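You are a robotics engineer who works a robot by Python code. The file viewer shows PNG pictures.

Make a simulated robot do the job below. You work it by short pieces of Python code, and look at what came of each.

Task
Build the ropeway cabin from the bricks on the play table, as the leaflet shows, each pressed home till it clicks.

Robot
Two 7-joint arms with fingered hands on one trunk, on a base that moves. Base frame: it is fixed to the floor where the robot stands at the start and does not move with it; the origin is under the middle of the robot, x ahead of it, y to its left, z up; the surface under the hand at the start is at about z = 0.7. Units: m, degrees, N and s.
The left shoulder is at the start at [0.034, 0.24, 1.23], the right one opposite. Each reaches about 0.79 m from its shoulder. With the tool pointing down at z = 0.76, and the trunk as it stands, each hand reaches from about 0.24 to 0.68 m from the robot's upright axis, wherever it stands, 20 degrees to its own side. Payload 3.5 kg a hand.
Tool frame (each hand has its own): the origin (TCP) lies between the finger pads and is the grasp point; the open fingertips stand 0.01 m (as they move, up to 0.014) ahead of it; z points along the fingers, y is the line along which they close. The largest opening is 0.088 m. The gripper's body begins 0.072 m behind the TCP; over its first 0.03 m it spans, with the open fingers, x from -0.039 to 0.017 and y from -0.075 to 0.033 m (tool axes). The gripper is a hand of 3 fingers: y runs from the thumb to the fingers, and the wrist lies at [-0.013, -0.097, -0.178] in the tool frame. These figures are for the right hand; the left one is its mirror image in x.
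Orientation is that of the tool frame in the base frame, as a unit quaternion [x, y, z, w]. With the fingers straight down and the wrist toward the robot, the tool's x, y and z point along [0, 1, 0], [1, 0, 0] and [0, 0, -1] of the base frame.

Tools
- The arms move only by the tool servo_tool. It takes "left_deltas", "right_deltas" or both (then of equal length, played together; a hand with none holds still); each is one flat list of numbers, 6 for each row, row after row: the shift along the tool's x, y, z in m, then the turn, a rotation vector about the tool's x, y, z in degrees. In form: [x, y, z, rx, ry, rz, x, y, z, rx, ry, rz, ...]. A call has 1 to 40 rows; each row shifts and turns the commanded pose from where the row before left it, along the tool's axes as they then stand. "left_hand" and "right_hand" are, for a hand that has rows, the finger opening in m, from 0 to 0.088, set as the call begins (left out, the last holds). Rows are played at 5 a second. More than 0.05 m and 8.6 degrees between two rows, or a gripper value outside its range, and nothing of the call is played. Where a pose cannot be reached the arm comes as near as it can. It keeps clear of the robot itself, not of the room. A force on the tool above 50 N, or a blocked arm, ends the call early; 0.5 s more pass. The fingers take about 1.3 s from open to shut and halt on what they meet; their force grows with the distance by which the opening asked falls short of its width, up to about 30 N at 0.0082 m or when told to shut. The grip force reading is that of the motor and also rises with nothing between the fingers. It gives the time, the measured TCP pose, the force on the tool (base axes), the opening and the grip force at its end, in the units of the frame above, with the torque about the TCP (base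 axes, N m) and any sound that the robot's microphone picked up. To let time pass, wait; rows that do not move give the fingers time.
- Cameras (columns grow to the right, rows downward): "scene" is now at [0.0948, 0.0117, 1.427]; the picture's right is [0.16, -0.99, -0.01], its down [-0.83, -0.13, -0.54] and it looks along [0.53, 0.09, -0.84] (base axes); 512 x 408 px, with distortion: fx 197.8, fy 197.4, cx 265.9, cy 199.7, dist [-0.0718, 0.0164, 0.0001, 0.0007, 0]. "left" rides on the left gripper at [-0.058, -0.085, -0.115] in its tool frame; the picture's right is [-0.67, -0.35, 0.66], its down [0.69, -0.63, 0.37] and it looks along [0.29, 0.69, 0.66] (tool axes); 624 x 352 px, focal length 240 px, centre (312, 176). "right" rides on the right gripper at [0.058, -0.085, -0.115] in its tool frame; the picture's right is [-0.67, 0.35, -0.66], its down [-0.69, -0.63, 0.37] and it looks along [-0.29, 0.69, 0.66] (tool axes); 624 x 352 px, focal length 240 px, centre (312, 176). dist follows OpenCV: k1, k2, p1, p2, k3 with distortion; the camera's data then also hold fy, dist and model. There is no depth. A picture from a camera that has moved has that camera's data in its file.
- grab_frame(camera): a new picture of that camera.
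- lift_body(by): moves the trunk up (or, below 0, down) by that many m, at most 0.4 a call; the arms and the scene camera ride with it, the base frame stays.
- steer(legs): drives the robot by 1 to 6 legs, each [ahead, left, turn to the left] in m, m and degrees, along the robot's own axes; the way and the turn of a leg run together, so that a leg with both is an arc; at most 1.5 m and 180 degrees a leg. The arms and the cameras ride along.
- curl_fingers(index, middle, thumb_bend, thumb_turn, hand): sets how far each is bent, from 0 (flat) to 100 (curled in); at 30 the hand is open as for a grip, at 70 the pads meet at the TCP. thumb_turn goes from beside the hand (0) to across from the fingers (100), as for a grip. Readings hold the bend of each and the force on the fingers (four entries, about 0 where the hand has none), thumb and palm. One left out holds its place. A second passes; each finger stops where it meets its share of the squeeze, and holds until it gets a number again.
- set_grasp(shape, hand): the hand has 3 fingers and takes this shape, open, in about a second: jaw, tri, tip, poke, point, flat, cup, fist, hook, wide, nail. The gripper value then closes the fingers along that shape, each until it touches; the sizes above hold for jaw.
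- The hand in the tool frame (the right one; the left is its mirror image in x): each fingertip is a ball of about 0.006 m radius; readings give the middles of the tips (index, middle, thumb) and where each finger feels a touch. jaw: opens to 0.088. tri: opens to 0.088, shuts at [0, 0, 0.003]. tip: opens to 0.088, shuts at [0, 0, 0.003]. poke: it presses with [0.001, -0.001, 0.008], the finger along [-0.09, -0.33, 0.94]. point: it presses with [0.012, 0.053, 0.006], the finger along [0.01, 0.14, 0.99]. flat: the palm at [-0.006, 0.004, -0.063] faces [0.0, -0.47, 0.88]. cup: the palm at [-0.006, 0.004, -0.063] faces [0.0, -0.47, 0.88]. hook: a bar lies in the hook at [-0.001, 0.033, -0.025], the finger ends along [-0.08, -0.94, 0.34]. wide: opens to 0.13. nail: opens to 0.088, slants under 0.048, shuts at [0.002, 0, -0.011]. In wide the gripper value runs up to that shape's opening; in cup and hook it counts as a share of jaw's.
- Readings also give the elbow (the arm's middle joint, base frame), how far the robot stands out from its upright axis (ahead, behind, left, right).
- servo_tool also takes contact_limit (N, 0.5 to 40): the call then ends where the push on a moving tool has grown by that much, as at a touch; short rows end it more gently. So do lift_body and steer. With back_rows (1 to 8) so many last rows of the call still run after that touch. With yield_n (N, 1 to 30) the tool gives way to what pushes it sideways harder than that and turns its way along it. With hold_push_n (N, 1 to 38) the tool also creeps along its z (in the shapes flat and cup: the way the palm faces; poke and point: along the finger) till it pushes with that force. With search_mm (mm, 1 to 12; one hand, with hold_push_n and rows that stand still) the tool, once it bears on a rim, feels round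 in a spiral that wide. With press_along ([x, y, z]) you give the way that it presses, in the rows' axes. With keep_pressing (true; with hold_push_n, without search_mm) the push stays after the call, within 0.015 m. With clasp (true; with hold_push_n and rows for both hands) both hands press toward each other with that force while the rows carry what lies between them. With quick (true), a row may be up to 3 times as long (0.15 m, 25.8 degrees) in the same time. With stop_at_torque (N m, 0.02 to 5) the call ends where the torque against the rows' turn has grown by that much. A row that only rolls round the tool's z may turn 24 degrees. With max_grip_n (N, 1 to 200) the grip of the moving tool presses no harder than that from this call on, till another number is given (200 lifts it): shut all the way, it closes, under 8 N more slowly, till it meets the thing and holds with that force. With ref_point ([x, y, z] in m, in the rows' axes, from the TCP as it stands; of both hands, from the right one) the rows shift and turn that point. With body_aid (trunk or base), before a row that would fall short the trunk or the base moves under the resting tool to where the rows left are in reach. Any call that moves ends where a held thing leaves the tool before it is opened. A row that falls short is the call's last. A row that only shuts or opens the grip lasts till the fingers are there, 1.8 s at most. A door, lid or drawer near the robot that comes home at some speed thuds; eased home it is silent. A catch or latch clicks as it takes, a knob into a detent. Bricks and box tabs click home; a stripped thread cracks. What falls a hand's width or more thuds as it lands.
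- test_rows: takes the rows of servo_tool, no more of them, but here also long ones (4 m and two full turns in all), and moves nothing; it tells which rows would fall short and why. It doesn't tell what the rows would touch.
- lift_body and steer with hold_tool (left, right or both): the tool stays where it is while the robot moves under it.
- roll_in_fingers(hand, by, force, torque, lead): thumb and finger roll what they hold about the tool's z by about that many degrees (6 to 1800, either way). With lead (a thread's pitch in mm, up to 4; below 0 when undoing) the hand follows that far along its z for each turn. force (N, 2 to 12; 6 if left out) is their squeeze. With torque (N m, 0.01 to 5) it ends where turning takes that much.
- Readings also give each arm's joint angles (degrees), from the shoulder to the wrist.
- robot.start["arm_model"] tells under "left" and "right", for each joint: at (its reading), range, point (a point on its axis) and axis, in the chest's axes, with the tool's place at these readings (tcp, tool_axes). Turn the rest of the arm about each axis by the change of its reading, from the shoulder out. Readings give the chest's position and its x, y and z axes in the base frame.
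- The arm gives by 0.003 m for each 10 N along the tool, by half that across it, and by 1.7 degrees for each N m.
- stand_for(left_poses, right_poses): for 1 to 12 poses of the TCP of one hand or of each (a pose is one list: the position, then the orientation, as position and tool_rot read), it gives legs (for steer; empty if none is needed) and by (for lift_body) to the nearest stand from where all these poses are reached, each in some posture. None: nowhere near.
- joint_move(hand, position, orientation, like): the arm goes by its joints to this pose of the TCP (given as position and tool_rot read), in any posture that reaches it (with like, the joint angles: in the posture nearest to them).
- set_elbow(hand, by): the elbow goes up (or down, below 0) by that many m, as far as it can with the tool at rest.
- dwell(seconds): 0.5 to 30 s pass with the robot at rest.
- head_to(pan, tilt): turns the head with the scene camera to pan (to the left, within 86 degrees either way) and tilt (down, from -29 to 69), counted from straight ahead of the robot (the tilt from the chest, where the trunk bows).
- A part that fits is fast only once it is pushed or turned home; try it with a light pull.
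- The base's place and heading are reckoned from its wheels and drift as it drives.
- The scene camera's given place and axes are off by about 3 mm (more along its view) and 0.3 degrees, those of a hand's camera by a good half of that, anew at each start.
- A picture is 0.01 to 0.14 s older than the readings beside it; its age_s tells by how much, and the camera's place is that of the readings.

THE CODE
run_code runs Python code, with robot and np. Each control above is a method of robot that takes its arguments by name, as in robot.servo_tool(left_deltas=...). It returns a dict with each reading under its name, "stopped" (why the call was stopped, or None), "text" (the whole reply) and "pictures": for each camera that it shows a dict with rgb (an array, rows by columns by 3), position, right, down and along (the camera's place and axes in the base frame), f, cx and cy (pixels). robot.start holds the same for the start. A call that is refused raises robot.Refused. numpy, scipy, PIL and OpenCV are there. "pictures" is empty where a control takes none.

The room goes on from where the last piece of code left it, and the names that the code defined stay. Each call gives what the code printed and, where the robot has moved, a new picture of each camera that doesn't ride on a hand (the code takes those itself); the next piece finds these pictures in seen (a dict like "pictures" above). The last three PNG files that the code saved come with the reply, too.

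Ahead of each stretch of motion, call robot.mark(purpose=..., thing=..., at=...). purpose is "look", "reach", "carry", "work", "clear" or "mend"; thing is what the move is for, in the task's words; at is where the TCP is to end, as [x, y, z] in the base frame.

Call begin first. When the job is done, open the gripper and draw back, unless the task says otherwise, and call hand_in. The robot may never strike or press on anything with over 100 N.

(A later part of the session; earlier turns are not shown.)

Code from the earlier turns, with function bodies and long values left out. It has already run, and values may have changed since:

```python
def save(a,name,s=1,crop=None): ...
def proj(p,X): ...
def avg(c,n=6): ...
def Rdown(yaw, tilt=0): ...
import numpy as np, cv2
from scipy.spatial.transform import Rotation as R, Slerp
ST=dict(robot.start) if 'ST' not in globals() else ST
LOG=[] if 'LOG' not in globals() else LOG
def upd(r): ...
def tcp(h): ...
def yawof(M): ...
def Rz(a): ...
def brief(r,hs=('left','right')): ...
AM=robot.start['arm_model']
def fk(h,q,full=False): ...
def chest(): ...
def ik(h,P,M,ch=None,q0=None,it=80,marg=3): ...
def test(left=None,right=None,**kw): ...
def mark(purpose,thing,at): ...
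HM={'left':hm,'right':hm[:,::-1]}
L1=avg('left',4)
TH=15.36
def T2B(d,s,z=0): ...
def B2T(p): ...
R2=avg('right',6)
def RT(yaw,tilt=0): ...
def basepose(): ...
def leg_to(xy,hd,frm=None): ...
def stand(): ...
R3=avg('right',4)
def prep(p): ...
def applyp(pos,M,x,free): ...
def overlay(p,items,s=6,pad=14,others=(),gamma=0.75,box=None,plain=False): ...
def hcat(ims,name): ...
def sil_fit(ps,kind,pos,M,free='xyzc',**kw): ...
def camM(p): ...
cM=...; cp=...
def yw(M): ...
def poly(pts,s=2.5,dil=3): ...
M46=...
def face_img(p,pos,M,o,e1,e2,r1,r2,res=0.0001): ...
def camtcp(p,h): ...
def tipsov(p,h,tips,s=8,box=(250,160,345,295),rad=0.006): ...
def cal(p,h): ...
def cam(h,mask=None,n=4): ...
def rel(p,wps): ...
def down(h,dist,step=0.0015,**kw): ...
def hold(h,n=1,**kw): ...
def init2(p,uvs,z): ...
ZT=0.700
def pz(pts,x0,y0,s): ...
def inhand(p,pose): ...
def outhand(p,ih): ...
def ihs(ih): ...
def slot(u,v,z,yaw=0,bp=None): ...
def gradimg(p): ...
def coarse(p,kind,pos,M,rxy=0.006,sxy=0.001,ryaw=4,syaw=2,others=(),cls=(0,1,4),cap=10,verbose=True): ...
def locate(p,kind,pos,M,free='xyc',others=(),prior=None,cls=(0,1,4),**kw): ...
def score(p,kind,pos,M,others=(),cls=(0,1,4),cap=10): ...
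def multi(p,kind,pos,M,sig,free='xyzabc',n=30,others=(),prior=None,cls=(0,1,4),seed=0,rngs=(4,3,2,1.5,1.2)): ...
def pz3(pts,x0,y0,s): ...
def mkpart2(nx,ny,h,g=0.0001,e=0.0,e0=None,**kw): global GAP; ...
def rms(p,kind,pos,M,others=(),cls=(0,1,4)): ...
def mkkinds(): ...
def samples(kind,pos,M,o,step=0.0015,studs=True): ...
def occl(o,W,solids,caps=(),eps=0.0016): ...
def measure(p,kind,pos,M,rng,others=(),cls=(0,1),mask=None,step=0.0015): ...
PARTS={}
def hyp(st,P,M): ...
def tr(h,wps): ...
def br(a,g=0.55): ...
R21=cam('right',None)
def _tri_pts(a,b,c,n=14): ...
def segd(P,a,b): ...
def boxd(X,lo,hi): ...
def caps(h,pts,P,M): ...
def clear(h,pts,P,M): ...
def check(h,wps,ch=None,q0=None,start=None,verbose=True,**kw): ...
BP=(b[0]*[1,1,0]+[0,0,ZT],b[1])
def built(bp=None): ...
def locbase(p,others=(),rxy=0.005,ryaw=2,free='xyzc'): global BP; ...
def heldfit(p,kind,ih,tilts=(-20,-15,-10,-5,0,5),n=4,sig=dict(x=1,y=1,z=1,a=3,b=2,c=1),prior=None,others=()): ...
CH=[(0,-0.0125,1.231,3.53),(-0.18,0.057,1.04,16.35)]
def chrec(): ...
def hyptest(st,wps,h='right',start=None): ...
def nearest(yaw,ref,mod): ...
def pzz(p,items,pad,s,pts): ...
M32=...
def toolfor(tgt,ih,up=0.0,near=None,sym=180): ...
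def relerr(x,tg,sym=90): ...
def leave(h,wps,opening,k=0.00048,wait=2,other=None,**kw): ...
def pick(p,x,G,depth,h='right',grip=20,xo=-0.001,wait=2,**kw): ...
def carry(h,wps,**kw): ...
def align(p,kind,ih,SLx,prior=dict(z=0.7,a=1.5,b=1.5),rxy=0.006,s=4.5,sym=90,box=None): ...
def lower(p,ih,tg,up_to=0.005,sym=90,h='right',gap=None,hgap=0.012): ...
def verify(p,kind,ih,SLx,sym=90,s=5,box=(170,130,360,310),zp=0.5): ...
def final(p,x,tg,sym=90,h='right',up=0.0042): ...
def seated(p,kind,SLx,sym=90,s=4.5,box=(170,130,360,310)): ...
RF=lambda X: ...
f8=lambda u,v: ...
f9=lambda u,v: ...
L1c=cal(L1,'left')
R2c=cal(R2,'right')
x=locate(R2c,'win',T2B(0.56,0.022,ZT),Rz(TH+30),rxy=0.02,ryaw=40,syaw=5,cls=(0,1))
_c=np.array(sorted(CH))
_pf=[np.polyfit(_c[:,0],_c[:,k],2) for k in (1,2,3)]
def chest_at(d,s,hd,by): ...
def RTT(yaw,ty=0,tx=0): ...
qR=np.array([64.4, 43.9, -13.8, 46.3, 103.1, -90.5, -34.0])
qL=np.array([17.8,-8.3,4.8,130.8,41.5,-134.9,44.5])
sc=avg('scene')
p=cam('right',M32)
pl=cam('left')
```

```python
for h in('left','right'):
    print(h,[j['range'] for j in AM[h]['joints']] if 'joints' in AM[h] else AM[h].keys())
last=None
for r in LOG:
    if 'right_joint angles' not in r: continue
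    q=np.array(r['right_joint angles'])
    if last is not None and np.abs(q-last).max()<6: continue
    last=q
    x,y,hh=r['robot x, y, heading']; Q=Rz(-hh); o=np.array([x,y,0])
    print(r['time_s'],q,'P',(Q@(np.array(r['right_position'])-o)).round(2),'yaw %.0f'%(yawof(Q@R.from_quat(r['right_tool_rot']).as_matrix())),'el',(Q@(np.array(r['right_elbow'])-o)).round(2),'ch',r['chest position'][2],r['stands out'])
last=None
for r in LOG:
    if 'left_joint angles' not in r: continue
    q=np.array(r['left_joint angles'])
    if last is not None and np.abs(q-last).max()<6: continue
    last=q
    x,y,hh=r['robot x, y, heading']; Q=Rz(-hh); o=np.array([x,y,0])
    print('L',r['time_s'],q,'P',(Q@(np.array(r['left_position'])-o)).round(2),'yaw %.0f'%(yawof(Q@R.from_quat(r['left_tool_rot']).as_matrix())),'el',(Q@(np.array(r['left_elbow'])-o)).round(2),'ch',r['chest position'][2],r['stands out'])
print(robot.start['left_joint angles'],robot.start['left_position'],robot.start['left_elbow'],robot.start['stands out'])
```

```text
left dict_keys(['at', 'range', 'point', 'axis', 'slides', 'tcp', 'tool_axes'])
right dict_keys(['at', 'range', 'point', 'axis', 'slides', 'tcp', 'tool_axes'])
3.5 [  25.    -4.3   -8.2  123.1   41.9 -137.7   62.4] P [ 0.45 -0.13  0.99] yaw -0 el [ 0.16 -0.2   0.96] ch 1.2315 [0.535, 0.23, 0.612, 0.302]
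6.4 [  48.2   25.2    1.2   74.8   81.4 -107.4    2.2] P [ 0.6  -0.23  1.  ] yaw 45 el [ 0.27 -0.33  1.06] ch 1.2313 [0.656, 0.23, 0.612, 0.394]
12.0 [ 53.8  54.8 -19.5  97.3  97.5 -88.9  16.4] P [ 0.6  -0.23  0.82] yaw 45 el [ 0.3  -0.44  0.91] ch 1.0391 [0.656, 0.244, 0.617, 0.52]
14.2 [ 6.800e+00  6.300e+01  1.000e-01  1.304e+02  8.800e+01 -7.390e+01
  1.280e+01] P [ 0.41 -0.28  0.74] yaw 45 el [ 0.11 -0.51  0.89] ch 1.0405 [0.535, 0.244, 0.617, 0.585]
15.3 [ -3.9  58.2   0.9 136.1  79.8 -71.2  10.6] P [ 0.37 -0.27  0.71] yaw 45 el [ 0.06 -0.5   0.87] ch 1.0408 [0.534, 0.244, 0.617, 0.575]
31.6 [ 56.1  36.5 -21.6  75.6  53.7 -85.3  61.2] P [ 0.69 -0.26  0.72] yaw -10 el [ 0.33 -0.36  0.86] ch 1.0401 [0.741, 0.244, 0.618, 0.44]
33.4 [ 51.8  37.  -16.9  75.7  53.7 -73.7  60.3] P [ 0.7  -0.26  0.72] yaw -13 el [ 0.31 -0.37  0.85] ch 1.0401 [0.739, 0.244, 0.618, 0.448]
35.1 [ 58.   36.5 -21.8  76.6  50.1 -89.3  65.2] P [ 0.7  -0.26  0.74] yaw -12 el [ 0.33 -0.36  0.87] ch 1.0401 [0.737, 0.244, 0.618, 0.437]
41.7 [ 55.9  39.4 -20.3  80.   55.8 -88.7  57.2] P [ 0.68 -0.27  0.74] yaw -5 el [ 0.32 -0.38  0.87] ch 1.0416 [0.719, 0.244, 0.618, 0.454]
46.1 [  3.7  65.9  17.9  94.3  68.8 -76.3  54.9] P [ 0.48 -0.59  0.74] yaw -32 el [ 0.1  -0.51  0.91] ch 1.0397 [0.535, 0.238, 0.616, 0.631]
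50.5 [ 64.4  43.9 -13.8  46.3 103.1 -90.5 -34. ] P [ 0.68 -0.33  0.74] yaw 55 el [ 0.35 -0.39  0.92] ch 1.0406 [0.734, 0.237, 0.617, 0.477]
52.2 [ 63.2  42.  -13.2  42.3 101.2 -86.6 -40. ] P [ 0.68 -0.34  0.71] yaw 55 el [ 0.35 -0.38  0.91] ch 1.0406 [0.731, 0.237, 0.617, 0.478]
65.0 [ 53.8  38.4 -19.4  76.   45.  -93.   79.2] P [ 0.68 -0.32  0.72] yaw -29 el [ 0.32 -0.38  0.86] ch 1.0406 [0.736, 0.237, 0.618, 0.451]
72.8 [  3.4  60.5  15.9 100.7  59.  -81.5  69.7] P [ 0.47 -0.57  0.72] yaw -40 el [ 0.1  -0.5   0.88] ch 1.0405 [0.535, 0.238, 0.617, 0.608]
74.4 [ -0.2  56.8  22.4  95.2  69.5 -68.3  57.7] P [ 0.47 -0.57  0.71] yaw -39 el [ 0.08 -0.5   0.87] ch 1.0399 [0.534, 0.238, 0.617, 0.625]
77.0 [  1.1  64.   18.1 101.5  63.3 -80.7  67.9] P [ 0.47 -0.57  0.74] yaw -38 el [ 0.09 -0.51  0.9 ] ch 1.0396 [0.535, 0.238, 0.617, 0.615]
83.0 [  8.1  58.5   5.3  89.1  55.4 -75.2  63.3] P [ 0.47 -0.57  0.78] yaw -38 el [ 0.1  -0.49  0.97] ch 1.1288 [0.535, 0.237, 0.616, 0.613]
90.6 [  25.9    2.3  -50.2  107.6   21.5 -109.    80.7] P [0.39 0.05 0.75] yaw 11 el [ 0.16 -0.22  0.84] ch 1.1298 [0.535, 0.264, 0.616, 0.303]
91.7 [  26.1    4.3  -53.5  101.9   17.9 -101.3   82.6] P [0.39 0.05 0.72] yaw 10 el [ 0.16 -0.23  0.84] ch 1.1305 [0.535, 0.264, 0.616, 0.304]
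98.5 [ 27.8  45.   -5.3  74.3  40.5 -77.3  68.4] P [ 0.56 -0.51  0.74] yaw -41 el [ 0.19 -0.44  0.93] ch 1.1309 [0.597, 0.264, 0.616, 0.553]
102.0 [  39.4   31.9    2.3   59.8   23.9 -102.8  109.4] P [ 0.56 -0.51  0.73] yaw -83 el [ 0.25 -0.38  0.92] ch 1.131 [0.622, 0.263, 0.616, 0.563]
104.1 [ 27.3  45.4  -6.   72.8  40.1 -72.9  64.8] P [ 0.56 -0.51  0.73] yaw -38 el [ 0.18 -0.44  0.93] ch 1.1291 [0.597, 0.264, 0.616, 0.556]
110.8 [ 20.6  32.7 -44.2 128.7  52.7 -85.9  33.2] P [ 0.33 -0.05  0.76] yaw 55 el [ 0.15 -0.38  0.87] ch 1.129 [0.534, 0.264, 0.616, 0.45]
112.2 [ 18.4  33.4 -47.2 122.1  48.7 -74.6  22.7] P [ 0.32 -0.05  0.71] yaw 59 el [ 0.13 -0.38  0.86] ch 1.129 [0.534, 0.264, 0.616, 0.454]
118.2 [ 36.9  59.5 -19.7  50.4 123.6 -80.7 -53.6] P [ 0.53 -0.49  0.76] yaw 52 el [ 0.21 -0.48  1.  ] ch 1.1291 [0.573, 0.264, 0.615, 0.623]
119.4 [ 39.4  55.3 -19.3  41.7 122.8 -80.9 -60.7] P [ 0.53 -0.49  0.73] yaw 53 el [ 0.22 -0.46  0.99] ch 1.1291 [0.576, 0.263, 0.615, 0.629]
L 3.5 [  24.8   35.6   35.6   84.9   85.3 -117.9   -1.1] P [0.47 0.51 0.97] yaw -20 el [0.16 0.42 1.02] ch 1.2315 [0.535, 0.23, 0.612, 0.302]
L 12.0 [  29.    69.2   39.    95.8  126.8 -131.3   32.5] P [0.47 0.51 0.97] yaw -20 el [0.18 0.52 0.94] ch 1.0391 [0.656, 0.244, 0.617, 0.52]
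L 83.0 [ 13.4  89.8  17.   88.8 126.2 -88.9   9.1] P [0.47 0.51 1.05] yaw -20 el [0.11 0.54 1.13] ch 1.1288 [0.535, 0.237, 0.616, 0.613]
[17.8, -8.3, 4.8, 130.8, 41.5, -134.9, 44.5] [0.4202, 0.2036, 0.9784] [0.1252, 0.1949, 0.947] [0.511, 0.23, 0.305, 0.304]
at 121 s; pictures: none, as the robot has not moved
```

```python
RG=np.array(AM['right']['range']); print(RG, AM['left']['range'])
def jac(h,q):
    p0,M0=fk(h,q)[:2]; J=np.zeros((6,7))
    for i in range(7):
        d=np.zeros(7); d[i]=0.01; p1,M1=fk(h,q+d)[:2]
        J[:3,i]=(p1-p0)/0.01; J[3:,i]=R.from_matrix(M1@M0.T).as_rotvec()/0.01*0.25
    return J
def nullv(h,q):
    n=np.linalg.svd(jac(h,q))[2][-1]; return n*np.sign(n[1] if abs(n[1])>0.05 else n[2])
D=[];last=None
for r in LOG:
    if 'right_joint angles' not in r: continue
    q=np.array(r['right_joint angles'])
    if last is not None and np.abs(q-last).max()<4: continue
    last=q; D.append((r['time_s'],q,nullv('right',q)))
mid=RG.mean(1); sp=(RG[:,1]-RG[:,0])/2
for t,q,n in D:
    u=(q-mid)/sp
    print(t,u.round(2),n.round(2),'g2 %.3f g4 %.3f'%((u/sp*100)@n,(u**3/sp*100)@n))
r=robot.test_rows(left_deltas=[0,0,-0.01,0,0,0]); print(r.keys()); print(r['text'])
```

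```text
[[ -66.  170.]
 [ -23.  147.]
 [-147.  147.]
 [   2.  144.]
 [-164.  164.]
 [-164.  164.]
 [-172.  172.]] [[-66.0, 170.0], [-23.0, 147.0], [-147.0, 147.0], [2.0, 144.0], [-164.0, 164.0], [-164.0, 164.0], [-172.0, 172.0]]
3.5 [-0.23 -0.78 -0.06  0.71  0.26 -0.84  0.36] [ 0.07  0.47 -0.26  0.    0.52 -0.17  0.64] g2 -0.129 g4 -0.177
6.4 [-0.03 -0.43  0.01  0.03  0.5  -0.65  0.01] [-0.01  0.46 -0.63 -0.    0.36  0.5   0.09] g2 -0.329 g4 -0.103
12.0 [ 0.02 -0.08 -0.13  0.34  0.59 -0.54  0.1 ] [ 0.19  0.46 -0.57  0.01  0.13  0.63 -0.08] g2 -0.150 g4 -0.043
14.2 [-0.38  0.01  0.    0.81  0.54 -0.45  0.07] [-0.    0.61 -0.31 -0.   -0.12  0.72  0.03] g2 -0.226 g4 -0.051
15.3 [-0.47 -0.04  0.01  0.89  0.49 -0.43  0.06] [-0.01  0.62 -0.28 -0.   -0.19  0.69  0.14] g2 -0.265 g4 -0.048
17.4 [-0.51 -0.04  0.02  0.94  0.49 -0.43  0.06] [-0.04  0.62 -0.24 -0.   -0.22  0.69  0.14] g2 -0.256 g4 -0.047
25.6 [-0.51 -0.06 -0.    0.9   0.47 -0.41  0.04] [ 0.01  0.62 -0.29  0.   -0.22  0.67  0.19] g2 -0.271 g4 -0.042
27.7 [-0.51 -0.02  0.02  0.94  0.49 -0.42  0.06] [-0.03  0.62 -0.25 -0.   -0.22  0.69  0.14] g2 -0.242 g4 -0.046
31.6 [ 0.03 -0.3  -0.15  0.04  0.33 -0.52  0.36] [ 0.17  0.43 -0.68  0.01  0.35  0.3   0.34] g2 -0.036 g4 -0.022
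33.4 [-0.   -0.29 -0.11  0.04  0.33 -0.45  0.35] [ 0.14  0.45 -0.68  0.01  0.28  0.33  0.35] g2 -0.066 g4 -0.016
35.1 [ 0.05 -0.3  -0.15  0.05  0.31 -0.54  0.38] [ 0.17  0.43 -0.67  0.01  0.37  0.25  0.36] g2 -0.012 g4 -0.019
40.4 [ 0.04 -0.31 -0.16  0.03  0.28 -0.52  0.37] [ 0.18  0.42 -0.68  0.01  0.36  0.23  0.39] g2 -0.004 g4 -0.016
41.7 [ 0.03 -0.27 -0.14  0.1   0.34 -0.54  0.33] [ 0.17  0.45 -0.67  0.01  0.33  0.32  0.33] g2 -0.048 g4 -0.025
46.1 [-0.41  0.05  0.12  0.3   0.42 -0.47  0.32] [-0.26  0.58 -0.4  -0.02  0.15  0.58  0.27] g2 0.003 g4 -0.010
50.5 [ 0.11 -0.21 -0.09 -0.38  0.63 -0.55 -0.2 ] [ 0.07  0.28 -0.72  0.01  0.51  0.38 -0.08] g2 0.057 g4 0.036
52.2 [ 0.09 -0.24 -0.09 -0.43  0.62 -0.53 -0.23] [ 0.06  0.26 -0.72  0.01  0.54  0.34 -0.06] g2 0.076 g4 0.043
65.0 [ 0.02 -0.28 -0.13  0.04  0.27 -0.57  0.46] [ 0.15  0.43 -0.66  0.01  0.41  0.18  0.39] g2 0.032 g4 -0.003
72.8 [-0.41 -0.02  0.11  0.39  0.36 -0.5   0.41] [-0.22  0.61 -0.41 -0.02  0.13  0.49  0.4 ] g2 -0.001 g4 -0.006
74.4 [-0.44 -0.06  0.15  0.31  0.42 -0.42  0.34] [-0.28  0.56 -0.41 -0.02  0.1   0.6   0.27] g2 -0.061 g4 0.002
77.0 [-0.43  0.02  0.12  0.4   0.39 -0.49  0.39] [-0.26  0.61 -0.36 -0.02  0.11  0.54  0.35] g2 0.016 g4 -0.007
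81.4 [-0.41 -0.    0.1   0.35  0.36 -0.47  0.38] [-0.2   0.6  -0.43 -0.01  0.12  0.49  0.39] g2 0.006 g4 -0.004
83.0 [-0.37 -0.04  0.04  0.23  0.34 -0.46  0.37] [-0.06  0.56 -0.56 -0.    0.19  0.41  0.4 ] g2 -0.013 g4 -0.006
90.6 [-0.22 -0.7  -0.34  0.49  0.13 -0.66  0.47] [ 0.39  0.34 -0.32  0.02  0.45 -0.18  0.63] g2 0.014 g4 -0.059
91.7 [-0.22 -0.68 -0.36  0.41  0.11 -0.62  0.48] [ 0.41  0.32 -0.37  0.02  0.43 -0.18  0.62] g2 0.041 g4 -0.040
98.5 [-0.21 -0.2  -0.04  0.02  0.25 -0.47  0.4 ] [ 0.05  0.46 -0.66  0.    0.34  0.19  0.44] g2 -0.004 g4 0.002
102.0 [-0.11 -0.35  0.02 -0.19  0.15 -0.63  0.64] [-0.01  0.34 -0.61 -0.    0.6  -0.07  0.39] g2 0.076 g4 0.052
104.1 [-0.21 -0.2  -0.04 -0.    0.24 -0.44  0.38] [ 0.05  0.46 -0.67  0.    0.32  0.2   0.45] g2 -0.005 g4 0.002
110.8 [-0.27 -0.34 -0.3   0.78  0.32 -0.52  0.19] [ 0.43  0.46 -0.47  0.02 -0.08  0.39  0.47] g2 -0.251 g4 -0.039
112.2 [-0.28 -0.34 -0.32  0.69  0.3  -0.45  0.13] [ 0.43  0.41 -0.5   0.02 -0.11  0.36  0.5 ] g2 -0.221 g4 -0.028
118.2 [-0.13 -0.03 -0.13 -0.32  0.75 -0.49 -0.31] [ 0.12  0.27 -0.7   0.01  0.5   0.37 -0.19] g2 0.192 g4 0.108
119.4 [-0.11 -0.08 -0.13 -0.44  0.75 -0.49 -0.35] [ 0.09  0.23 -0.71  0.01  0.55  0.32 -0.16] g2 0.218 g4 0.122
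dict_keys(['stopped', 'text', 'every row is in reach', 'left fingertips at the last pose, as now bent (base frame)', 'pictures'])
every row is in reach
left fingertips at the last pose, as now bent (base frame): [[0.096, 0.34, 1.061], [0.09, 0.353, 1.06], [0.01, 0.291, 1.061]]
at 121 s; pictures: scene
```

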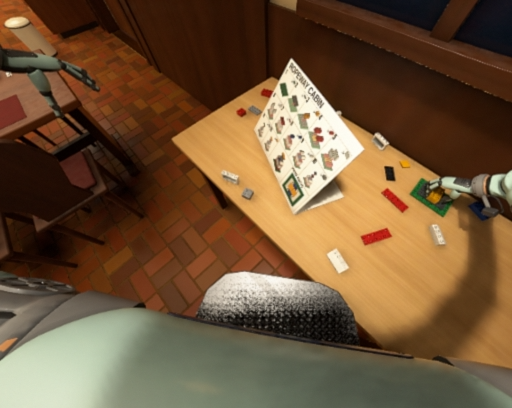

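```python
def lstate(r,h):
    return (np.array(r[h+'_position']),R.from_quat(r[h+'_tool_rot']).as_matrix(),np.array(r[h+'_joint angles']),(np.array(r['chest position']),np.array(r['chest axes']).T),np.array(r[h+'_elbow']))
L=[r for r in LOG if 'right_joint angles' in r]
res=ik('right',*tcp('right')); print([type(x) for x in res],[np.shape(x) for x in res])
from scipy.spatial.transform import Slerp
for a,b in zip(L[:-1],L[1:]):
    A=lstate(a,'right');B=lstate(b,'right')
    if np.abs(A[2]-B[2]).max()<20 or a['robot x, y, heading']!=b['robot x, y, heading'] and np.abs(np.subtract(a['robot x, y, heading'],b['robot x, y, heading'])).max()>1: continue
    sl=Slerp([0,1],R.from_matrix([A[1],B[1]])); q=A[2]
    for t in np.linspace(0,1,12):
        ch=(A[3][0]*(1-t)+B[3][0]*t,Slerp([0,1],R.from_matrix([A[3][1],B[3][1]]))(t).as_matrix())
        o=ik('right',A[0]*(1-t)+B[0]*t,sl(t).as_matrix(),ch=ch,q0=q); q=o[0]
    n=nullv('right',B[2])
    print(b['time_s'],'null offset (real - mine) deg %.1f'%((B[2]-q)@n),(B[2]-q).round(0))
```

```text
[<class 'numpy.ndarray'>, <class 'numpy.float64'>, <class 'numpy.ndarray'>] [(7,), (), (7, 3)]
6.4 null offset (real - mine) deg 11.5 [-1.  6. -7.  1.  5.  5.  2.]
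12.0 null offset (real - mine) deg 43.1 [  3.  23. -23.   0.   6.  29.  -2.]
14.2 null offset (real - mine) deg -0.5 [-1. -0.  1.  1.  0. -0.  0.]
31.6 null offset (real - mine) deg 3.7 [ 0.  2. -2.  1.  2.  1.  2.]
50.5 null offset (real - mine) deg 0.9 [-1.  1. -1.  1.  1.  0.  0.]
65.0 null offset (real - mine) deg 0.2 [-0.  0.  0.  1.  0. -1.  1.]
72.8 null offset (real - mine) deg -7.1 [ 1. -4.  3.  0. -0. -4. -3.]
90.6 null offset (real - mine) deg -9.2 [-4. -3.  3.  1. -4.  0. -6.]
98.5 null offset (real - mine) deg -4.0 [-1. -2.  3.  1. -1. -1. -1.]
102.0 null offset (real - mine) deg -1.8 [-1. -1.  1.  1. -1. -1. -1.]
104.1 null offset (real - mine) deg 0.4 [-0.  0. -0.  1.  0. -0.  0.]
110.8 null offset (real - mine) deg -3.1 [-2. -1.  2.  1.  0. -1. -1.]
118.2 null offset (real - mine) deg -7.6 [-2. -1.  6.  1. -3. -3.  2.]
at 121 s; pictures: none, as the robot has not moved
```

```python
def RW(x,y,z,yaw,tilt=0,st=None):
    """robot-frame pose -> base frame"""
    if st is None: p0,h0=basepose()
    else: p0,h0=T2B(st[0],st[1])[:2],st[2]+TH
    return np.r_[p0,0]+Rz(h0)@np.array([x,y,z]), Rdown(yaw+h0,tilt)
def toR(X):
    p0,h0=basepose(); return Rz(-h0)@(np.array(X)-np.r_[p0,0])
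def legposes(legs,frm=None,n=12):
    p,h=frm if frm is not None else basepose(); out=[]
    for a,l,t in legs:
        for f in np.linspace(0,1,n+1)[1:]:
            th=np.radians(t*f); V=np.eye(2) if abs(th)<1e-5 else np.array([[np.sin(th),-(1-np.cos(th))],[1-np.cos(th),np.sin(th)]])/th
            out.append((p+Rz(h)[:2,:2]@V@np.array([a*f,l*f]),h+t*f))
        p,h=out[-1]
    return out
def mklegs(sts,frm=None):
    p,h=frm if frm is not None else basepose(); legs=[]
    for d,s,hd in sts:
        xy=T2B(d,s)[:2]; legs.append(leg_to(xy,hd+TH,(p,h))); p,h=xy,hd+TH
    return legs
def sweep(legs,arms,frm=None):
    """arms: {h:(pts,P,M)} at the present stand"""
    p0,h0=basepose(); w={}
    for p,hh in legposes(legs,frm):
        Q=Rz(hh-h0); T=lambda X:(np.array(X)-np.r_[p0,0])@Q.T+np.r_[p,0]
        for h,(pts,P,M) in arms.items():
            for k,v in clear(h,T(pts),T(P),Q@M).items():
                if (h,k) not in w or v[0]<w[(h,k)][0]: w[(h,k)]=(v[0],v[1],tuple(np.r_[B2T(p),hh-TH].round(2).tolist()))
    for k,v in w.items(): print(k,v)
TL_=RW(0.37,0.14,0.87,-10,-10); TR_=RW(0.37,-0.24,0.87,-10,-10)
P,M=tcp('right')
wR=[(P+[0,0,0.06],M),(P+[0,0,0.13]+Rz(basepose()[1])@np.array([-0.04,0.05,0]),Rdown(yawof(M)-15)),TR_]
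qR,e,w=check('right',wR); 
oR=ik('right',*TR_,q0=qR); print(oR[0].round(),toR(oR[2][3]).round(3))
oL=ik('left',*TL_,q0=np.array([18,5,15,125,40,-115,45.])); print(oL[0].round(),oL[1],toR(oL[2][3]).round(3))
qL,e,w=check('left',[TL_]); o=ik('left',*TL_,q0=qL); print(toR(o[2][3]).round(3))
legs=mklegs([(-0.27,0.2,-5),(-0.2,0.59,-33),(0.1,0.75,-30),(0.17,0.71,-80)]); print(np.round(legs,3))
sweep(legs,{'left':(oL[2],*TL_),'right':(oR[2],*TR_)})
print([np.r_[B2T(p),h-TH].round(2).tolist() for p,h in legposes(legs,n=4)])
```

```text
check right ikerr 0.0349 {'leaf': (0.114, 'palm'), 'table': (0.062, 'up'), 'sill': (0.032, 'fore'), 'wall': (0.074, 'fore')} q [   6.   -4.    0.  142.   26. -115.   42.] elbow [-0.04  -0.53   0.823]
[   6.   -4.    0.  141.   26. -115.   43.] [ 0.07  -0.22   0.823]
[   1.  -20.  -10.  141.   18. -108.   14.] 0.02551979227586683 [0.049 0.133 0.842]
check left ikerr 0.0273 {'leaf': (0.212, 'palm'), 'table': (0.215, 'up'), 'sill': (0.545, 'palm'), 'wall': (0.607, 'palm')} q [   1.  -21.  -11.  142.   20. -109.   18.] elbow [-0.267 -0.268  0.844]
[0.044 0.133 0.842]
[[ 1.240e-01  5.990e-01 -4.214e+01]
 [-6.100e-02  3.950e-01 -2.800e+01]
 [ 1.720e-01  2.930e-01  3.000e+00]
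 [ 7.500e-02  3.600e-02 -5.000e+01]]
('left', 'leaf') (0.16, 'palm', (0.17, 0.71, -80.0))
('left', 'table') (0.17, 'up', (-0.26, 0.4, -19.0))
('left', 'sill') (0.186, 'palm', (0.16, 0.72, -71.67))
('left', 'wall') (0.103, 'palm', (0.11, 0.75, -34.17))
('right', 'leaf') (0.059, 'palm', (-0.3, -0.15, 19.58))
('right', 'table') (0.072, 'up', (0.03, 0.71, -30.75))
('right', 'sill') (0.249, 'palm', (0.1, 0.75, -30.0))
('right', 'wall') (0.294, 'palm', (0.1, 0.75, -30.0))
[[-0.28, -0.25, 26.61], [-0.3, -0.1, 16.07], [-0.3, 0.05, 5.54], [-0.27, 0.2, -5.0], [-0.27, 0.3, -12.0], [-0.26, 0.4, -19.0], [-0.24, 0.5, -26.0], [-0.2, 0.59, -33.0], [-0.12, 0.63, -32.25], [-0.05, 0.67, -31.5], [0.03, 0.71, -30.75], [0.1, 0.75, -30.0], [0.12, 0.75, -42.5], [0.14, 0.74, -55.0], [0.16, 0.73, -67.5], [0.17, 0.71, -80.0]]
at 121 s; pictures: none, as the robot has not moved
```

```python
TL_=RW(0.42,0.17,0.85,-10,0); TR_=RW(0.39,-0.32,0.85,-15,0)
P,M=tcp('right')
wR=[(P+[0,0,0.06],M),(P+[0,0,0.11]+Rz(basepose()[1])@np.array([-0.05,0.05,0]),Rdown(yawof(M)-20)),TR_]
qR,e,w=check('right',wR); 
oR=ik('right',*TR_,q0=qR); print(oR[0].round(),toR(oR[2][3]).round(3))
qL,e,w=check('left',[TL_]); oL=ik('left',*TL_,q0=qL); print(toR(oL[2][3]).round(3))
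legs=mklegs([(-0.27,0.2,-20),(-0.2,0.59,-33),(0.08,0.75,-30),(0.17,0.71,-80)]); print(np.round(legs,3).tolist())
sweep(legs,{'left':(oL[2],*TL_),'right':(oR[2],*TR_)})
print([np.r_[B2T(p),h-TH].round(2).tolist() for p,h in legposes(legs,n=4)])
test(left=[TL_],right=wR)
```

```text
check right ikerr 0.0003 {'leaf': (0.151, 'cam'), 'table': (0.101, 'wr'), 'sill': (0.036, 'fore'), 'wall': (0.074, 'fore')} q [ 13.  77. -21. 139.  59. -92. 103.] elbow [ 0.182 -0.751  1.049]
[ 13.  77. -21. 139.  59. -92. 103.] [ 0.11  -0.528  1.049]
check left ikerr 0.0003 {'leaf': (0.198, 'palm'), 'table': (0.218, 'wr'), 'sill': (0.519, 'palm'), 'wall': (0.576, 'palm')} q [  37.   55.  -40.  135.   62. -103.   91.] elbow [-0.331  0.097  0.972]
[0.213 0.458 0.972]
[[0.046, 0.622, -57.14], [-0.112, 0.381, -13.0], [0.155, 0.283, 3.0], [0.087, 0.052, -50.0]]
('left', 'leaf') (0.106, 'palm', (0.17, 0.71, -80.0))
('left', 'table') (0.215, 'wr', (-0.31, -0.21, 18.09))
('left', 'sill') (0.124, 'wr', (0.17, 0.71, -80.0))
('left', 'wall') (-0.092, 'up', (0.16, 0.72, -75.83))
('right', 'leaf') (0.104, 'palm', (0.08, 0.75, -30.0))
('right', 'table') (0.215, 'wr', (-0.25, -0.35, 32.38))
('right', 'sill') (0.282, 'palm', (0.08, 0.75, -30.0))
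('right', 'wall') (0.33, 'palm', (0.08, 0.75, -30.0))
[[-0.29, -0.26, 22.86], [-0.32, -0.1, 8.57], [-0.32, 0.05, -5.72], [-0.27, 0.2, -20.0], [-0.26, 0.3, -23.25], [-0.25, 0.4, -26.5], [-0.23, 0.49, -29.75], [-0.2, 0.59, -33.0], [-0.13, 0.63, -32.25], [-0.06, 0.67, -31.5], [0.01, 0.71, -30.75], [0.08, 0.75, -30.0], [0.11, 0.75, -42.5], [0.13, 0.74, -55.0], [0.15, 0.73, -67.5], [0.17, 0.71, -80.0]]
13 rows: every row is in reach
left fingertips at the last pose, as now bent (base frame): [[0.334, 0.104, 0.848], [0.325, 0.115, 0.847], [0.258, 0.04, 0.849]]
right fingertips at the last pose, as now bent (base frame): [[0.672, -0.235, 0.84], [0.685, -0.248, 0.84], [0.649, -0.263, 0.841]]
at 121 s; pictures: scene
```

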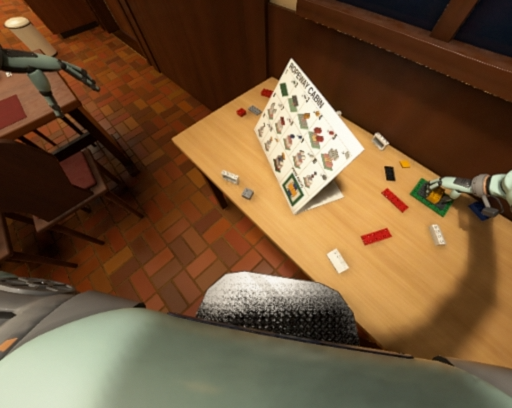

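```python
def TP(d,s,z,yaw,ty=0,tx=0): return (T2B(d,s,z),RTT(yaw,ty,tx))
def simseq(h,st,seq,q0,start,verbose=True):
    ch=chest_at(*st); q=q0; cur=start; out=[]
    for name,wps in seq:
        q,e,w=check(h,wps,ch=ch,q0=q,start=cur,verbose=False); cur=wps[-1]
        o=ik(h,*cur,ch=ch,q0=q); sh=o[2][1]; wr=o[2][5]
        out.append((name,e,w,q))
        if verbose: print('%-6s e %.3f'%(name,e),{k:v for k,v in w.items() if k!='table'},q.round(),'el',B2T(o[2][3]).round(2),'reach %.2f'%np.linalg.norm(sh-wr))
    return out
def leftseq(ty_t=10,ty_r=-15):
    return [('tL',[TP(0.56,0.36,0.78,-58,ty_t),TP(0.579,0.347,0.70,-58,ty_t)]),
     ('st',[TP(0.56,0.36,0.77,-58,ty_t),TP(0.25,0.36,0.78,-90,ty_t),TP(0.13,0.2,0.76,-110,ty_t),TP(0.13,0.2,0.70,-110,ty_t)]),
     ('L1',[TP(0.13,0.2,0.78,-110),TP(0.3,0.36,0.8,-70),TP(0.5,0.3,0.8,-35),TP(0.534,0.26,0.73,-30)]),
     ('st',[TP(0.534,0.26,0.79,-30),TP(0.3,0.36,0.8,-70),TP(0.13,0.12,0.78,-110),TP(0.13,0.12,0.73,-110)]),
     ('gL',[TP(0.13,0.12,0.79,-110),TP(0.3,0.38,0.8,-70),TP(0.53,0.28,0.78,-30),TP(0.574,0.182,0.76,-25,0,-12),TP(0.574,0.182,0.717,-25,0,-12)]),
     ('st',[TP(0.574,0.182,0.76,-25,0,-12),TP(0.53,0.28,0.78,-30),TP(0.3,0.38,0.8,-70),TP(0.06,0.18,0.76,-110,0,-12),TP(0.06,0.18,0.717,-110,0,-12)]),
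     ('rB',[TP(0.06,0.18,0.78,-110),TP(0.3,0.38,0.8,-70),TP(0.54,0.28,0.78,-48,ty_r),TP(0.531,0.096,0.76,-48.5,ty_r),TP(0.531,0.096,0.717,-48.5,ty_r)])]
for st in [(0.17,0.71,-80,-0.15),(0.13,0.71,-75,-0.15),(0.13,0.71,-75,-0.10),(0.17,0.71,-80,-0.20)]:
    print('---',st)
    s0=RW(0.42,0.17,0.85+st[3]+0.10,-10,0,st=st)
    o=ik('left',*s0,ch=chest_at(*st),q0=np.array([18,3,10,125,35,-110,45.])); print(o[0].round(),o[1])
    simseq('left',st,leftseq(),o[0],s0)
```

```text
--- (0.17, 0.71, -80, -0.15)
[  17.   -7.   -2.  139.   46. -134.   42.] 8.125939835454681e-05
tL     e 0.000 {'leaf': (0.107, 'palm'), 'sill': (0.121, 'wr'), 'wall': (0.021, 'palm')} [   7.   11.    5.  124.   23. -105.   51.] el [0.48 0.68 0.77] reach 0.33
st     e 0.000 {'leaf': (0.118, 'palm'), 'sill': (0.131, 'wr'), 'wall': (0.023, 'palm')} [ 46. -10. -41.  79.  17. -92.  51.] el [0.35 0.49 0.82] reach 0.49
L1     e 0.000 {'leaf': (0.054, 'cam'), 'sill': (0.099, 'fore'), 'wall': (0.051, 'palm')} [  27.   -3.    6.  111.    7. -118.   79.] el [0.41 0.57 0.78] reach 0.38
st     e 0.000 {'leaf': (0.051, 'cam'), 'sill': (0.082, 'fore'), 'wall': (0.051, 'palm')} [ 60. -10. -28.  61.  28. -79.  42.] el [0.34 0.44 0.87] reach 0.53
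gL     e 0.000 {'leaf': (0.029, 'cam'), 'sill': (0.078, 'fore'), 'wall': (0.021, 'palm')} [  36.    7.   -1.   90.   -3. -105.   92.] el [0.46 0.53 0.8 ] reach 0.46
st     e 0.000 {'leaf': (0.029, 'cam'), 'sill': (0.078, 'fore'), 'wall': (0.021, 'palm')} [ 53.  -9. -49.  72.  14. -73.  62.] el [0.35 0.47 0.84] reach 0.51
rB     e 0.000 {'leaf': (0.023, 'cam'), 'sill': (0.04, 'fore'), 'wall': (0.04, 'palm')} [ 44.  14.   1.  78.  24. -83.  69.] el [0.5  0.49 0.83] reach 0.49
--- (0.13, 0.71, -75, -0.15)
[  17.   -7.   -2.  139.   46. -134.   42.] 8.12593981838316e-05
tL     e 0.000 {'leaf': (0.125, 'palm'), 'sill': (0.124, 'wr'), 'wall': (0.021, 'palm')} [  13.   13.    6.  118.   26. -102.   46.] el [0.46 0.68 0.77] reach 0.35
st     e 0.000 {'leaf': (0.118, 'palm'), 'sill': (0.131, 'wr'), 'wall': (0.023, 'palm')} [ 46.  -9. -41.  79.  20. -90.  46.] el [0.33 0.51 0.82] reach 0.49
L1     e 0.000 {'leaf': (0.054, 'cam'), 'sill': (0.099, 'fore'), 'wall': (0.051, 'palm')} [  31.   -0.    6.  105.   10. -115.   77.] el [0.4  0.57 0.78] reach 0.40
st     e 0.000 {'leaf': (0.051, 'cam'), 'sill': (0.082, 'fore'), 'wall': (0.051, 'palm')} [ 62. -10. -29.  60.  31. -77.  37.] el [0.33 0.45 0.88] reach 0.54
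gL     e 0.000 {'leaf': (0.029, 'cam'), 'sill': (0.078, 'fore'), 'wall': (0.021, 'palm')} [  41.   10.   -3.   83.   -1. -100.   90.] el [0.45 0.53 0.81] reach 0.48
st     e 0.000 {'leaf': (0.029, 'cam'), 'sill': (0.078, 'fore'), 'wall': (0.021, 'palm')} [ 52.  -8. -50.  74.  17. -71.  56.] el [0.33 0.49 0.84] reach 0.50
rB     e 0.000 {'leaf': (0.023, 'cam'), 'sill': (0.04, 'fore'), 'wall': (0.04, 'palm')} [ 50.  15.  -0.  68.  25. -77.  64.] el [0.47 0.49 0.85] reach 0.52
--- (0.13, 0.71, -75, -0.1)
[  15.   -5.   -2.  135.   45. -130.   41.] 1.8364373594339908e-05
tL     e 0.000 {'leaf': (0.129, 'palm'), 'sill': (0.119, 'wr'), 'wall': (0.021, 'palm')} [ 10.  14.   1. 105.  18. -87.  45.] el [0.46 0.7  0.83] reach 0.40
st     e 0.000 {'leaf': (0.118, 'palm'), 'sill': (0.131, 'wr'), 'wall': (0.023, 'palm')} [ 42. -12. -40.  65.  12. -73.  40.] el [0.32 0.53 0.88] reach 0.53
L1     e 0.000 {'leaf': (0.054, 'cam'), 'sill': (0.099, 'fore'), 'wall': (0.051, 'palm')} [ 27.  -1.   5.  93.   2. -99.  75.] el [0.4  0.59 0.84] reach 0.45
st     e 0.000 {'leaf': (0.051, 'cam'), 'sill': (0.082, 'fore'), 'wall': (0.051, 'palm')} [ 62. -14. -28.  39.  26. -58.  28.] el [0.31 0.46 0.95] reach 0.57
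gL     e 0.000 {'leaf': (0.029, 'cam'), 'sill': (0.078, 'fore'), 'wall': (0.021, 'palm')} [ 39.   7.  -2.  66. -11. -85.  91.] el [0.43 0.54 0.88] reach 0.52
st     e 0.000 {'leaf': (0.029, 'cam'), 'sill': (0.078, 'fore'), 'wall': (0.021, 'palm')} [ 47. -13. -47.  58.   8. -54.  49.] el [0.31 0.51 0.9 ] reach 0.54
rB     e 0.000 {'leaf': (0.023, 'cam'), 'sill': (0.04, 'fore'), 'wall': (0.04, 'palm')} [ 51.  13.  -2.  48.  19. -58.  59.] el [0.46 0.49 0.92] reach 0.56
--- (0.17, 0.71, -80, -0.2)
[  23.   -9.    0.  141.   48. -140.   44.] 0.014494771396386476
tL     e 0.022 {'leaf': (0.109, 'palm'), 'sill': (0.11, 'fore'), 'wall': (-0.055, 'up')} [  13.   43.   -5.  136.   52. -124.   89.] el [0.62 0.66 0.78] reach 0.28
st     e 0.039 {'leaf': (0.1, 'fore'), 'sill': (0.009, 'up'), 'wall': (-0.091, 'up')} [ 86.  13. -76.  91.  59. -98.  95.] el [0.43 0.35 0.9 ] reach 0.45
L1     e 0.023 {'leaf': (0.054, 'cam'), 'sill': (0.007, 'up'), 'wall': (-0.076, 'up')} [ 116.   68. -123.  123.   80.  -90.  168.] el [0.64 0.43 1.1 ] reach 0.33
st     e 0.020 {'leaf': (0.051, 'cam'), 'sill': (0.029, 'up'), 'wall': (-0.078, 'up')} [106.  17. -92.  76.  72. -61.  85.] el [0.42 0.32 1.  ] reach 0.50
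gL     e 0.032 {'leaf': (0.029, 'cam'), 'sill': (0.012, 'fore'), 'wall': (-0.099, 'up')} [ 103.   61. -110.  104.   79. -102.  167.] el [0.63 0.41 1.04] reach 0.41
st     e 0.032 {'leaf': (0.029, 'cam'), 'sill': (0.012, 'fore'), 'wall': (-0.099, 'up')} [102.   9. -92.  85.  50. -74. 112.] el [0.39 0.33 0.96] reach 0.47
rB     e 0.039 {'leaf': (0.023, 'cam'), 'sill': (-0.03, 'fore'), 'wall': (-0.108, 'up')} [ 119.   54. -136.   92.   58.  -39.  145.] el [0.59 0.38 1.1 ] reach 0.45
at 121 s; pictures: none, as the robot has not moved
```

```python
TL_=RW(0.38,0.16,0.81,-10,0); TR_=RW(0.40,-0.31,0.83,-15,0)
P,M=tcp('right')
wR=[(P+[0,0,0.055],M),(P+[0,0,0.09]+Rz(basepose()[1])@np.array([-0.05,0.05,0]),Rdown(yawof(M)-20)),TR_]
qR,e,w=check('right',wR); oR=ik('right',*TR_,q0=qR)
oL=ik('left',*TL_,q0=np.array([10,0,-5,130,30,-112,40.])); print(oL[0].round(),oL[1],toR(oL[2][3]).round(3),B2T(TL_[0]).round(3))
legs=mklegs([(-0.27,0.2,-20),(-0.2,0.59,-33),(0.08,0.75,-30),(0.14,0.705,-90)])
sweep(legs,{'left':(oL[2],*TL_),'right':(oR[2],*TR_)})
mark('clear','yellow 2x2 brick',TR_[0])
r=leave('right',wR,0.052)
```

```text
check right ikerr 0.0003 {'leaf': (0.137, 'cam'), 'table': (0.101, 'wr'), 'sill': (0.042, 'fore'), 'wall': (0.074, 'fore')} q [ 14.  70. -23. 136.  56. -95. 101.] elbow [ 0.178 -0.737  1.012]
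[   4.   -2.  -10.  136.   35. -115.   37.] 7.4557603027947e-05 [0.055 0.225 0.822] [-0.018 -0.039  0.81 ]
('left', 'leaf') (0.104, 'palm', (0.14, 0.7, -90.0))
('left', 'table') (0.116, 'up', (-0.26, 0.27, -22.17))
('left', 'sill') (0.202, 'wr', (0.13, 0.72, -80.0))
('left', 'wall') (0.098, 'palm', (0.08, 0.75, -30.0))
('right', 'leaf') (0.088, 'palm', (0.08, 0.75, -30.0))
('right', 'table') (0.195, 'wr', (-0.25, -0.35, 32.38))
('right', 'sill') (0.278, 'palm', (0.08, 0.75, -30.0))
('right', 'wall') (0.316, 'palm', (0.08, 0.75, -30.0))
t 125.3 stopped None {"right joints allow a turn about the tool's z of": [40.0, -310.0]}
  right [ 0.6629 -0.238   0.8299] yaw 37.7 z [-0.003  0.004 -1.   ] F [0.6, -1.0, 0.0] M [0.01, 0.0, -0.01] op 0.0512 g 0.1 ff [0.0, 0.1, 0.0, 0.1, 0.0, 0.1]
   err mm [ 0.5 -3.1 -0.1] n 15 [12.1, 70.2, -21.4, 136.7, 56.1, -94.3, 99.9]
at 125 s; pictures: scene
```

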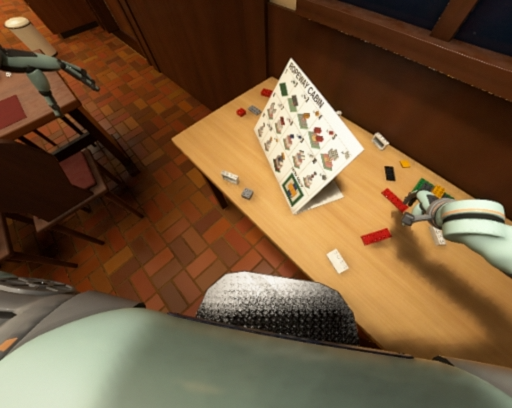

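```python
p=cam('right',M46); save(br(p['rgb'],0.8),'r.png',2); pTravel=p
b=locbase(p,rxy=0.008)
save(overlay(p,[('base',*b)]+built(b),8,pad=10),'a.png')
q0=np.array(ST['left_joint angles']); cp,cM=chest()
for t in np.linspace(0,1,8):
    q=q0+(oL[0]-q0)*t; o=fk('left',q,full=True); 
    P=cp+cM@o[0]; M=cM@o[1]; pts=cp+np.array(o[2])@cM.T
    print(B2T(P).round(2),{k:v for k,v in clear('left',pts,P,M).items() if k in('leaf','table')})
```

```text
coarse base score 0.10 shift [-8. -8.] yaw 2.0
Traceback (most recent call last):
  File "code105", line 2, in <module>
    b=locbase(p,rxy=0.008)
  File "code70", line 17, in locbase
    b=locate(p,'base',*BP,others=ot,rxy=rxy,ryaw=ryaw,syaw=1,free=free);
ValueError: need at least one array to concatenate
at 125 s; pictures: r.png
```

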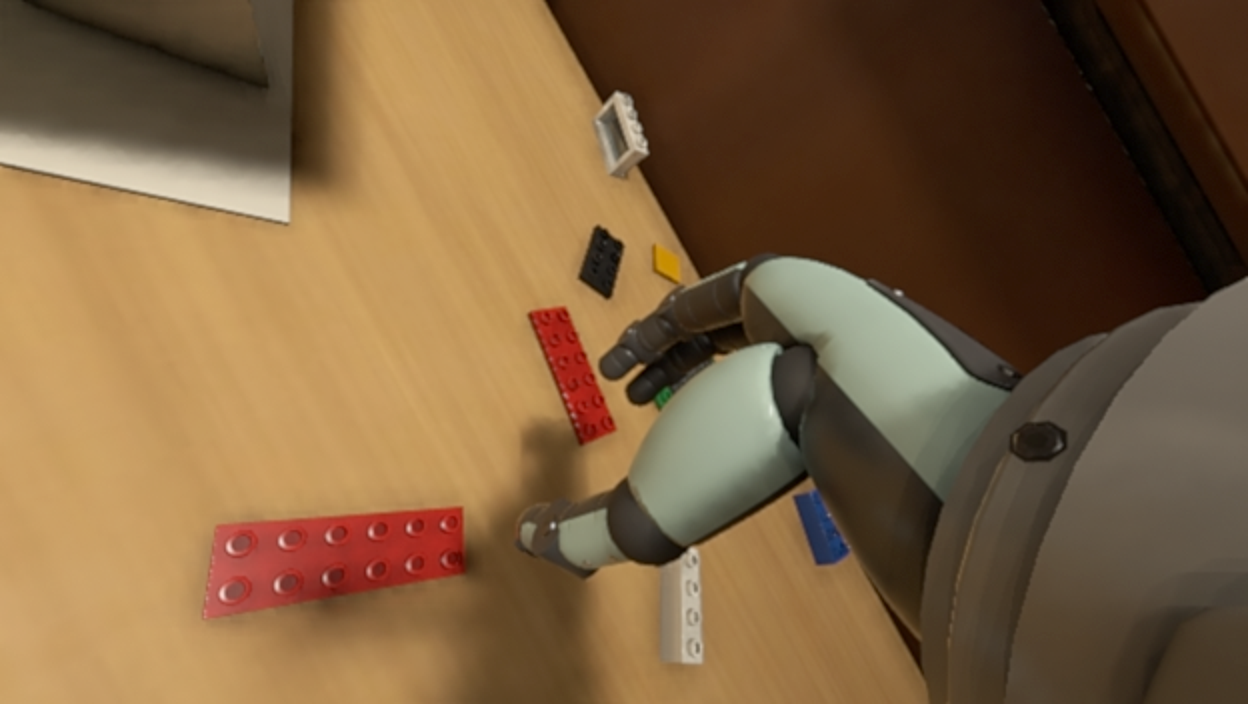

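```python
q0=np.array(ST['left_joint angles']); cp,cM=chest()
for t in np.linspace(0,1,8):
    q=q0+(oL[0]-q0)*t; o=fk('left',q,full=True); 
    P=cp+cM@o[0]; M=cM@o[1]; pts=cp+np.array(o[2])@cM.T
    print(B2T(P).round(2),{k:v for k,v in clear('left',pts,P,M).items() if k in('leaf','table')})
print(BP)
```

```text
[-0.16  0.29  1.06] {'leaf': (0.514, 'up'), 'table': (0.465, 'wr')}
[-0.16  0.27  0.95] {'leaf': (0.474, 'palm'), 'table': (0.366, 'wr')}
[-0.15  0.22  0.86] {'leaf': (0.402, 'palm'), 'table': (0.281, 'wr')}
[-0.13  0.17  0.8 ] {'leaf': (0.334, 'palm'), 'table': (0.216, 'wr')}
[-0.1   0.11  0.76] {'leaf': (0.273, 'palm'), 'table': (0.171, 'wr')}
[-0.07  0.05  0.76] {'leaf': (0.222, 'palm'), 'table': (0.15, 'wr')}
[-0.04 -0.    0.77] {'leaf': (0.192, 'palm'), 'table': (0.155, 'wr')}
[-0.02 -0.04  0.81] {'leaf': (0.187, 'palm'), 'table': (0.183, 'wr')}
(array([ 0.90022093, -0.23913002,  0.7       ]), array([[-0.27289775, -0.96204304,  0.        ],
       [ 0.96204304, -0.27289775,  0.        ],
       [ 0.        ,  0.        ,  1.        ]]))
at 125 s; pictures: none, as the robot has not moved
```

```python
scA=avg('scene')
mark('reach','red 2x4 bricks',TL_[0])
r=upd(robot.joint_move(hand='left',position=[float(x) for x in TL_[0]],orientation=[float(x) for x in R.from_matrix(TL_[1]).as_quat()],like=[float(x) for x in oL[0]])); brief(r,['left']); print(ST['left_joint angles'],toR(ST['left_elbow']).round(3),ST['stands out'])
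```

```text
0.7929958767361112
t 128.3 stopped None {}
  left [0.2771 0.0367 0.8099] yaw 42.4 z [ 0.001  0.002 -1.   ] F [0.4, 0.1, 0.3] M [-0.01, -0.01, 0.0] op 0.0876 g 0.1 ff [0.1, 0.1, 0.0, 0.1, 0.0, 0.0]
[5.8, 10.1, -14.8, 137.4, 41.0, -115.7, 49.5] [0.067 0.284 0.822] [0.456, 0.264, 0.344, 0.592]
at 128 s; pictures: scene
```

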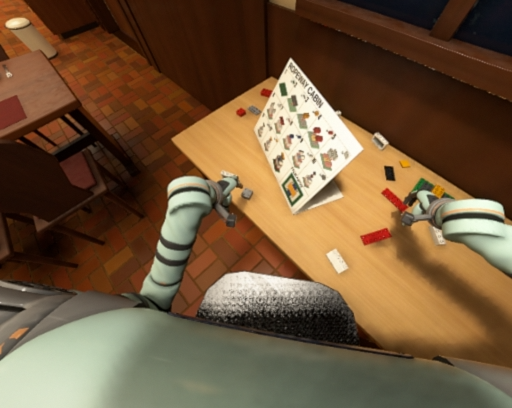

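```python
pl=cam('left',n=6); save(br(pl['rgb'],0.8),'l.png',2); plT=pl
uv=proj(pl,np.array([T2B(0.05,0.088,0.72)]))[0]; print(uv)
x0,y0=int(max(uv[0]-80,0)),int(max(uv[1]-70,0))
save(pl['rgb'],'a.png',7,crop=(x0,y0,x0+160,y0+140))
print(ST['left_fingertips'])
save(tipsov(pl,'left',ST['left_fingertips'],s=6,box=(250,130,420,340)),'b.png')
```

```text
[289.58230044 209.14686711]
[[-0.0042, 0.0486, 0.0025], [0.0095, 0.0496, 0.0035], [0.0, -0.0499, 0.0008]]
at 128 s; pictures: l.png, a.png, b.png
```

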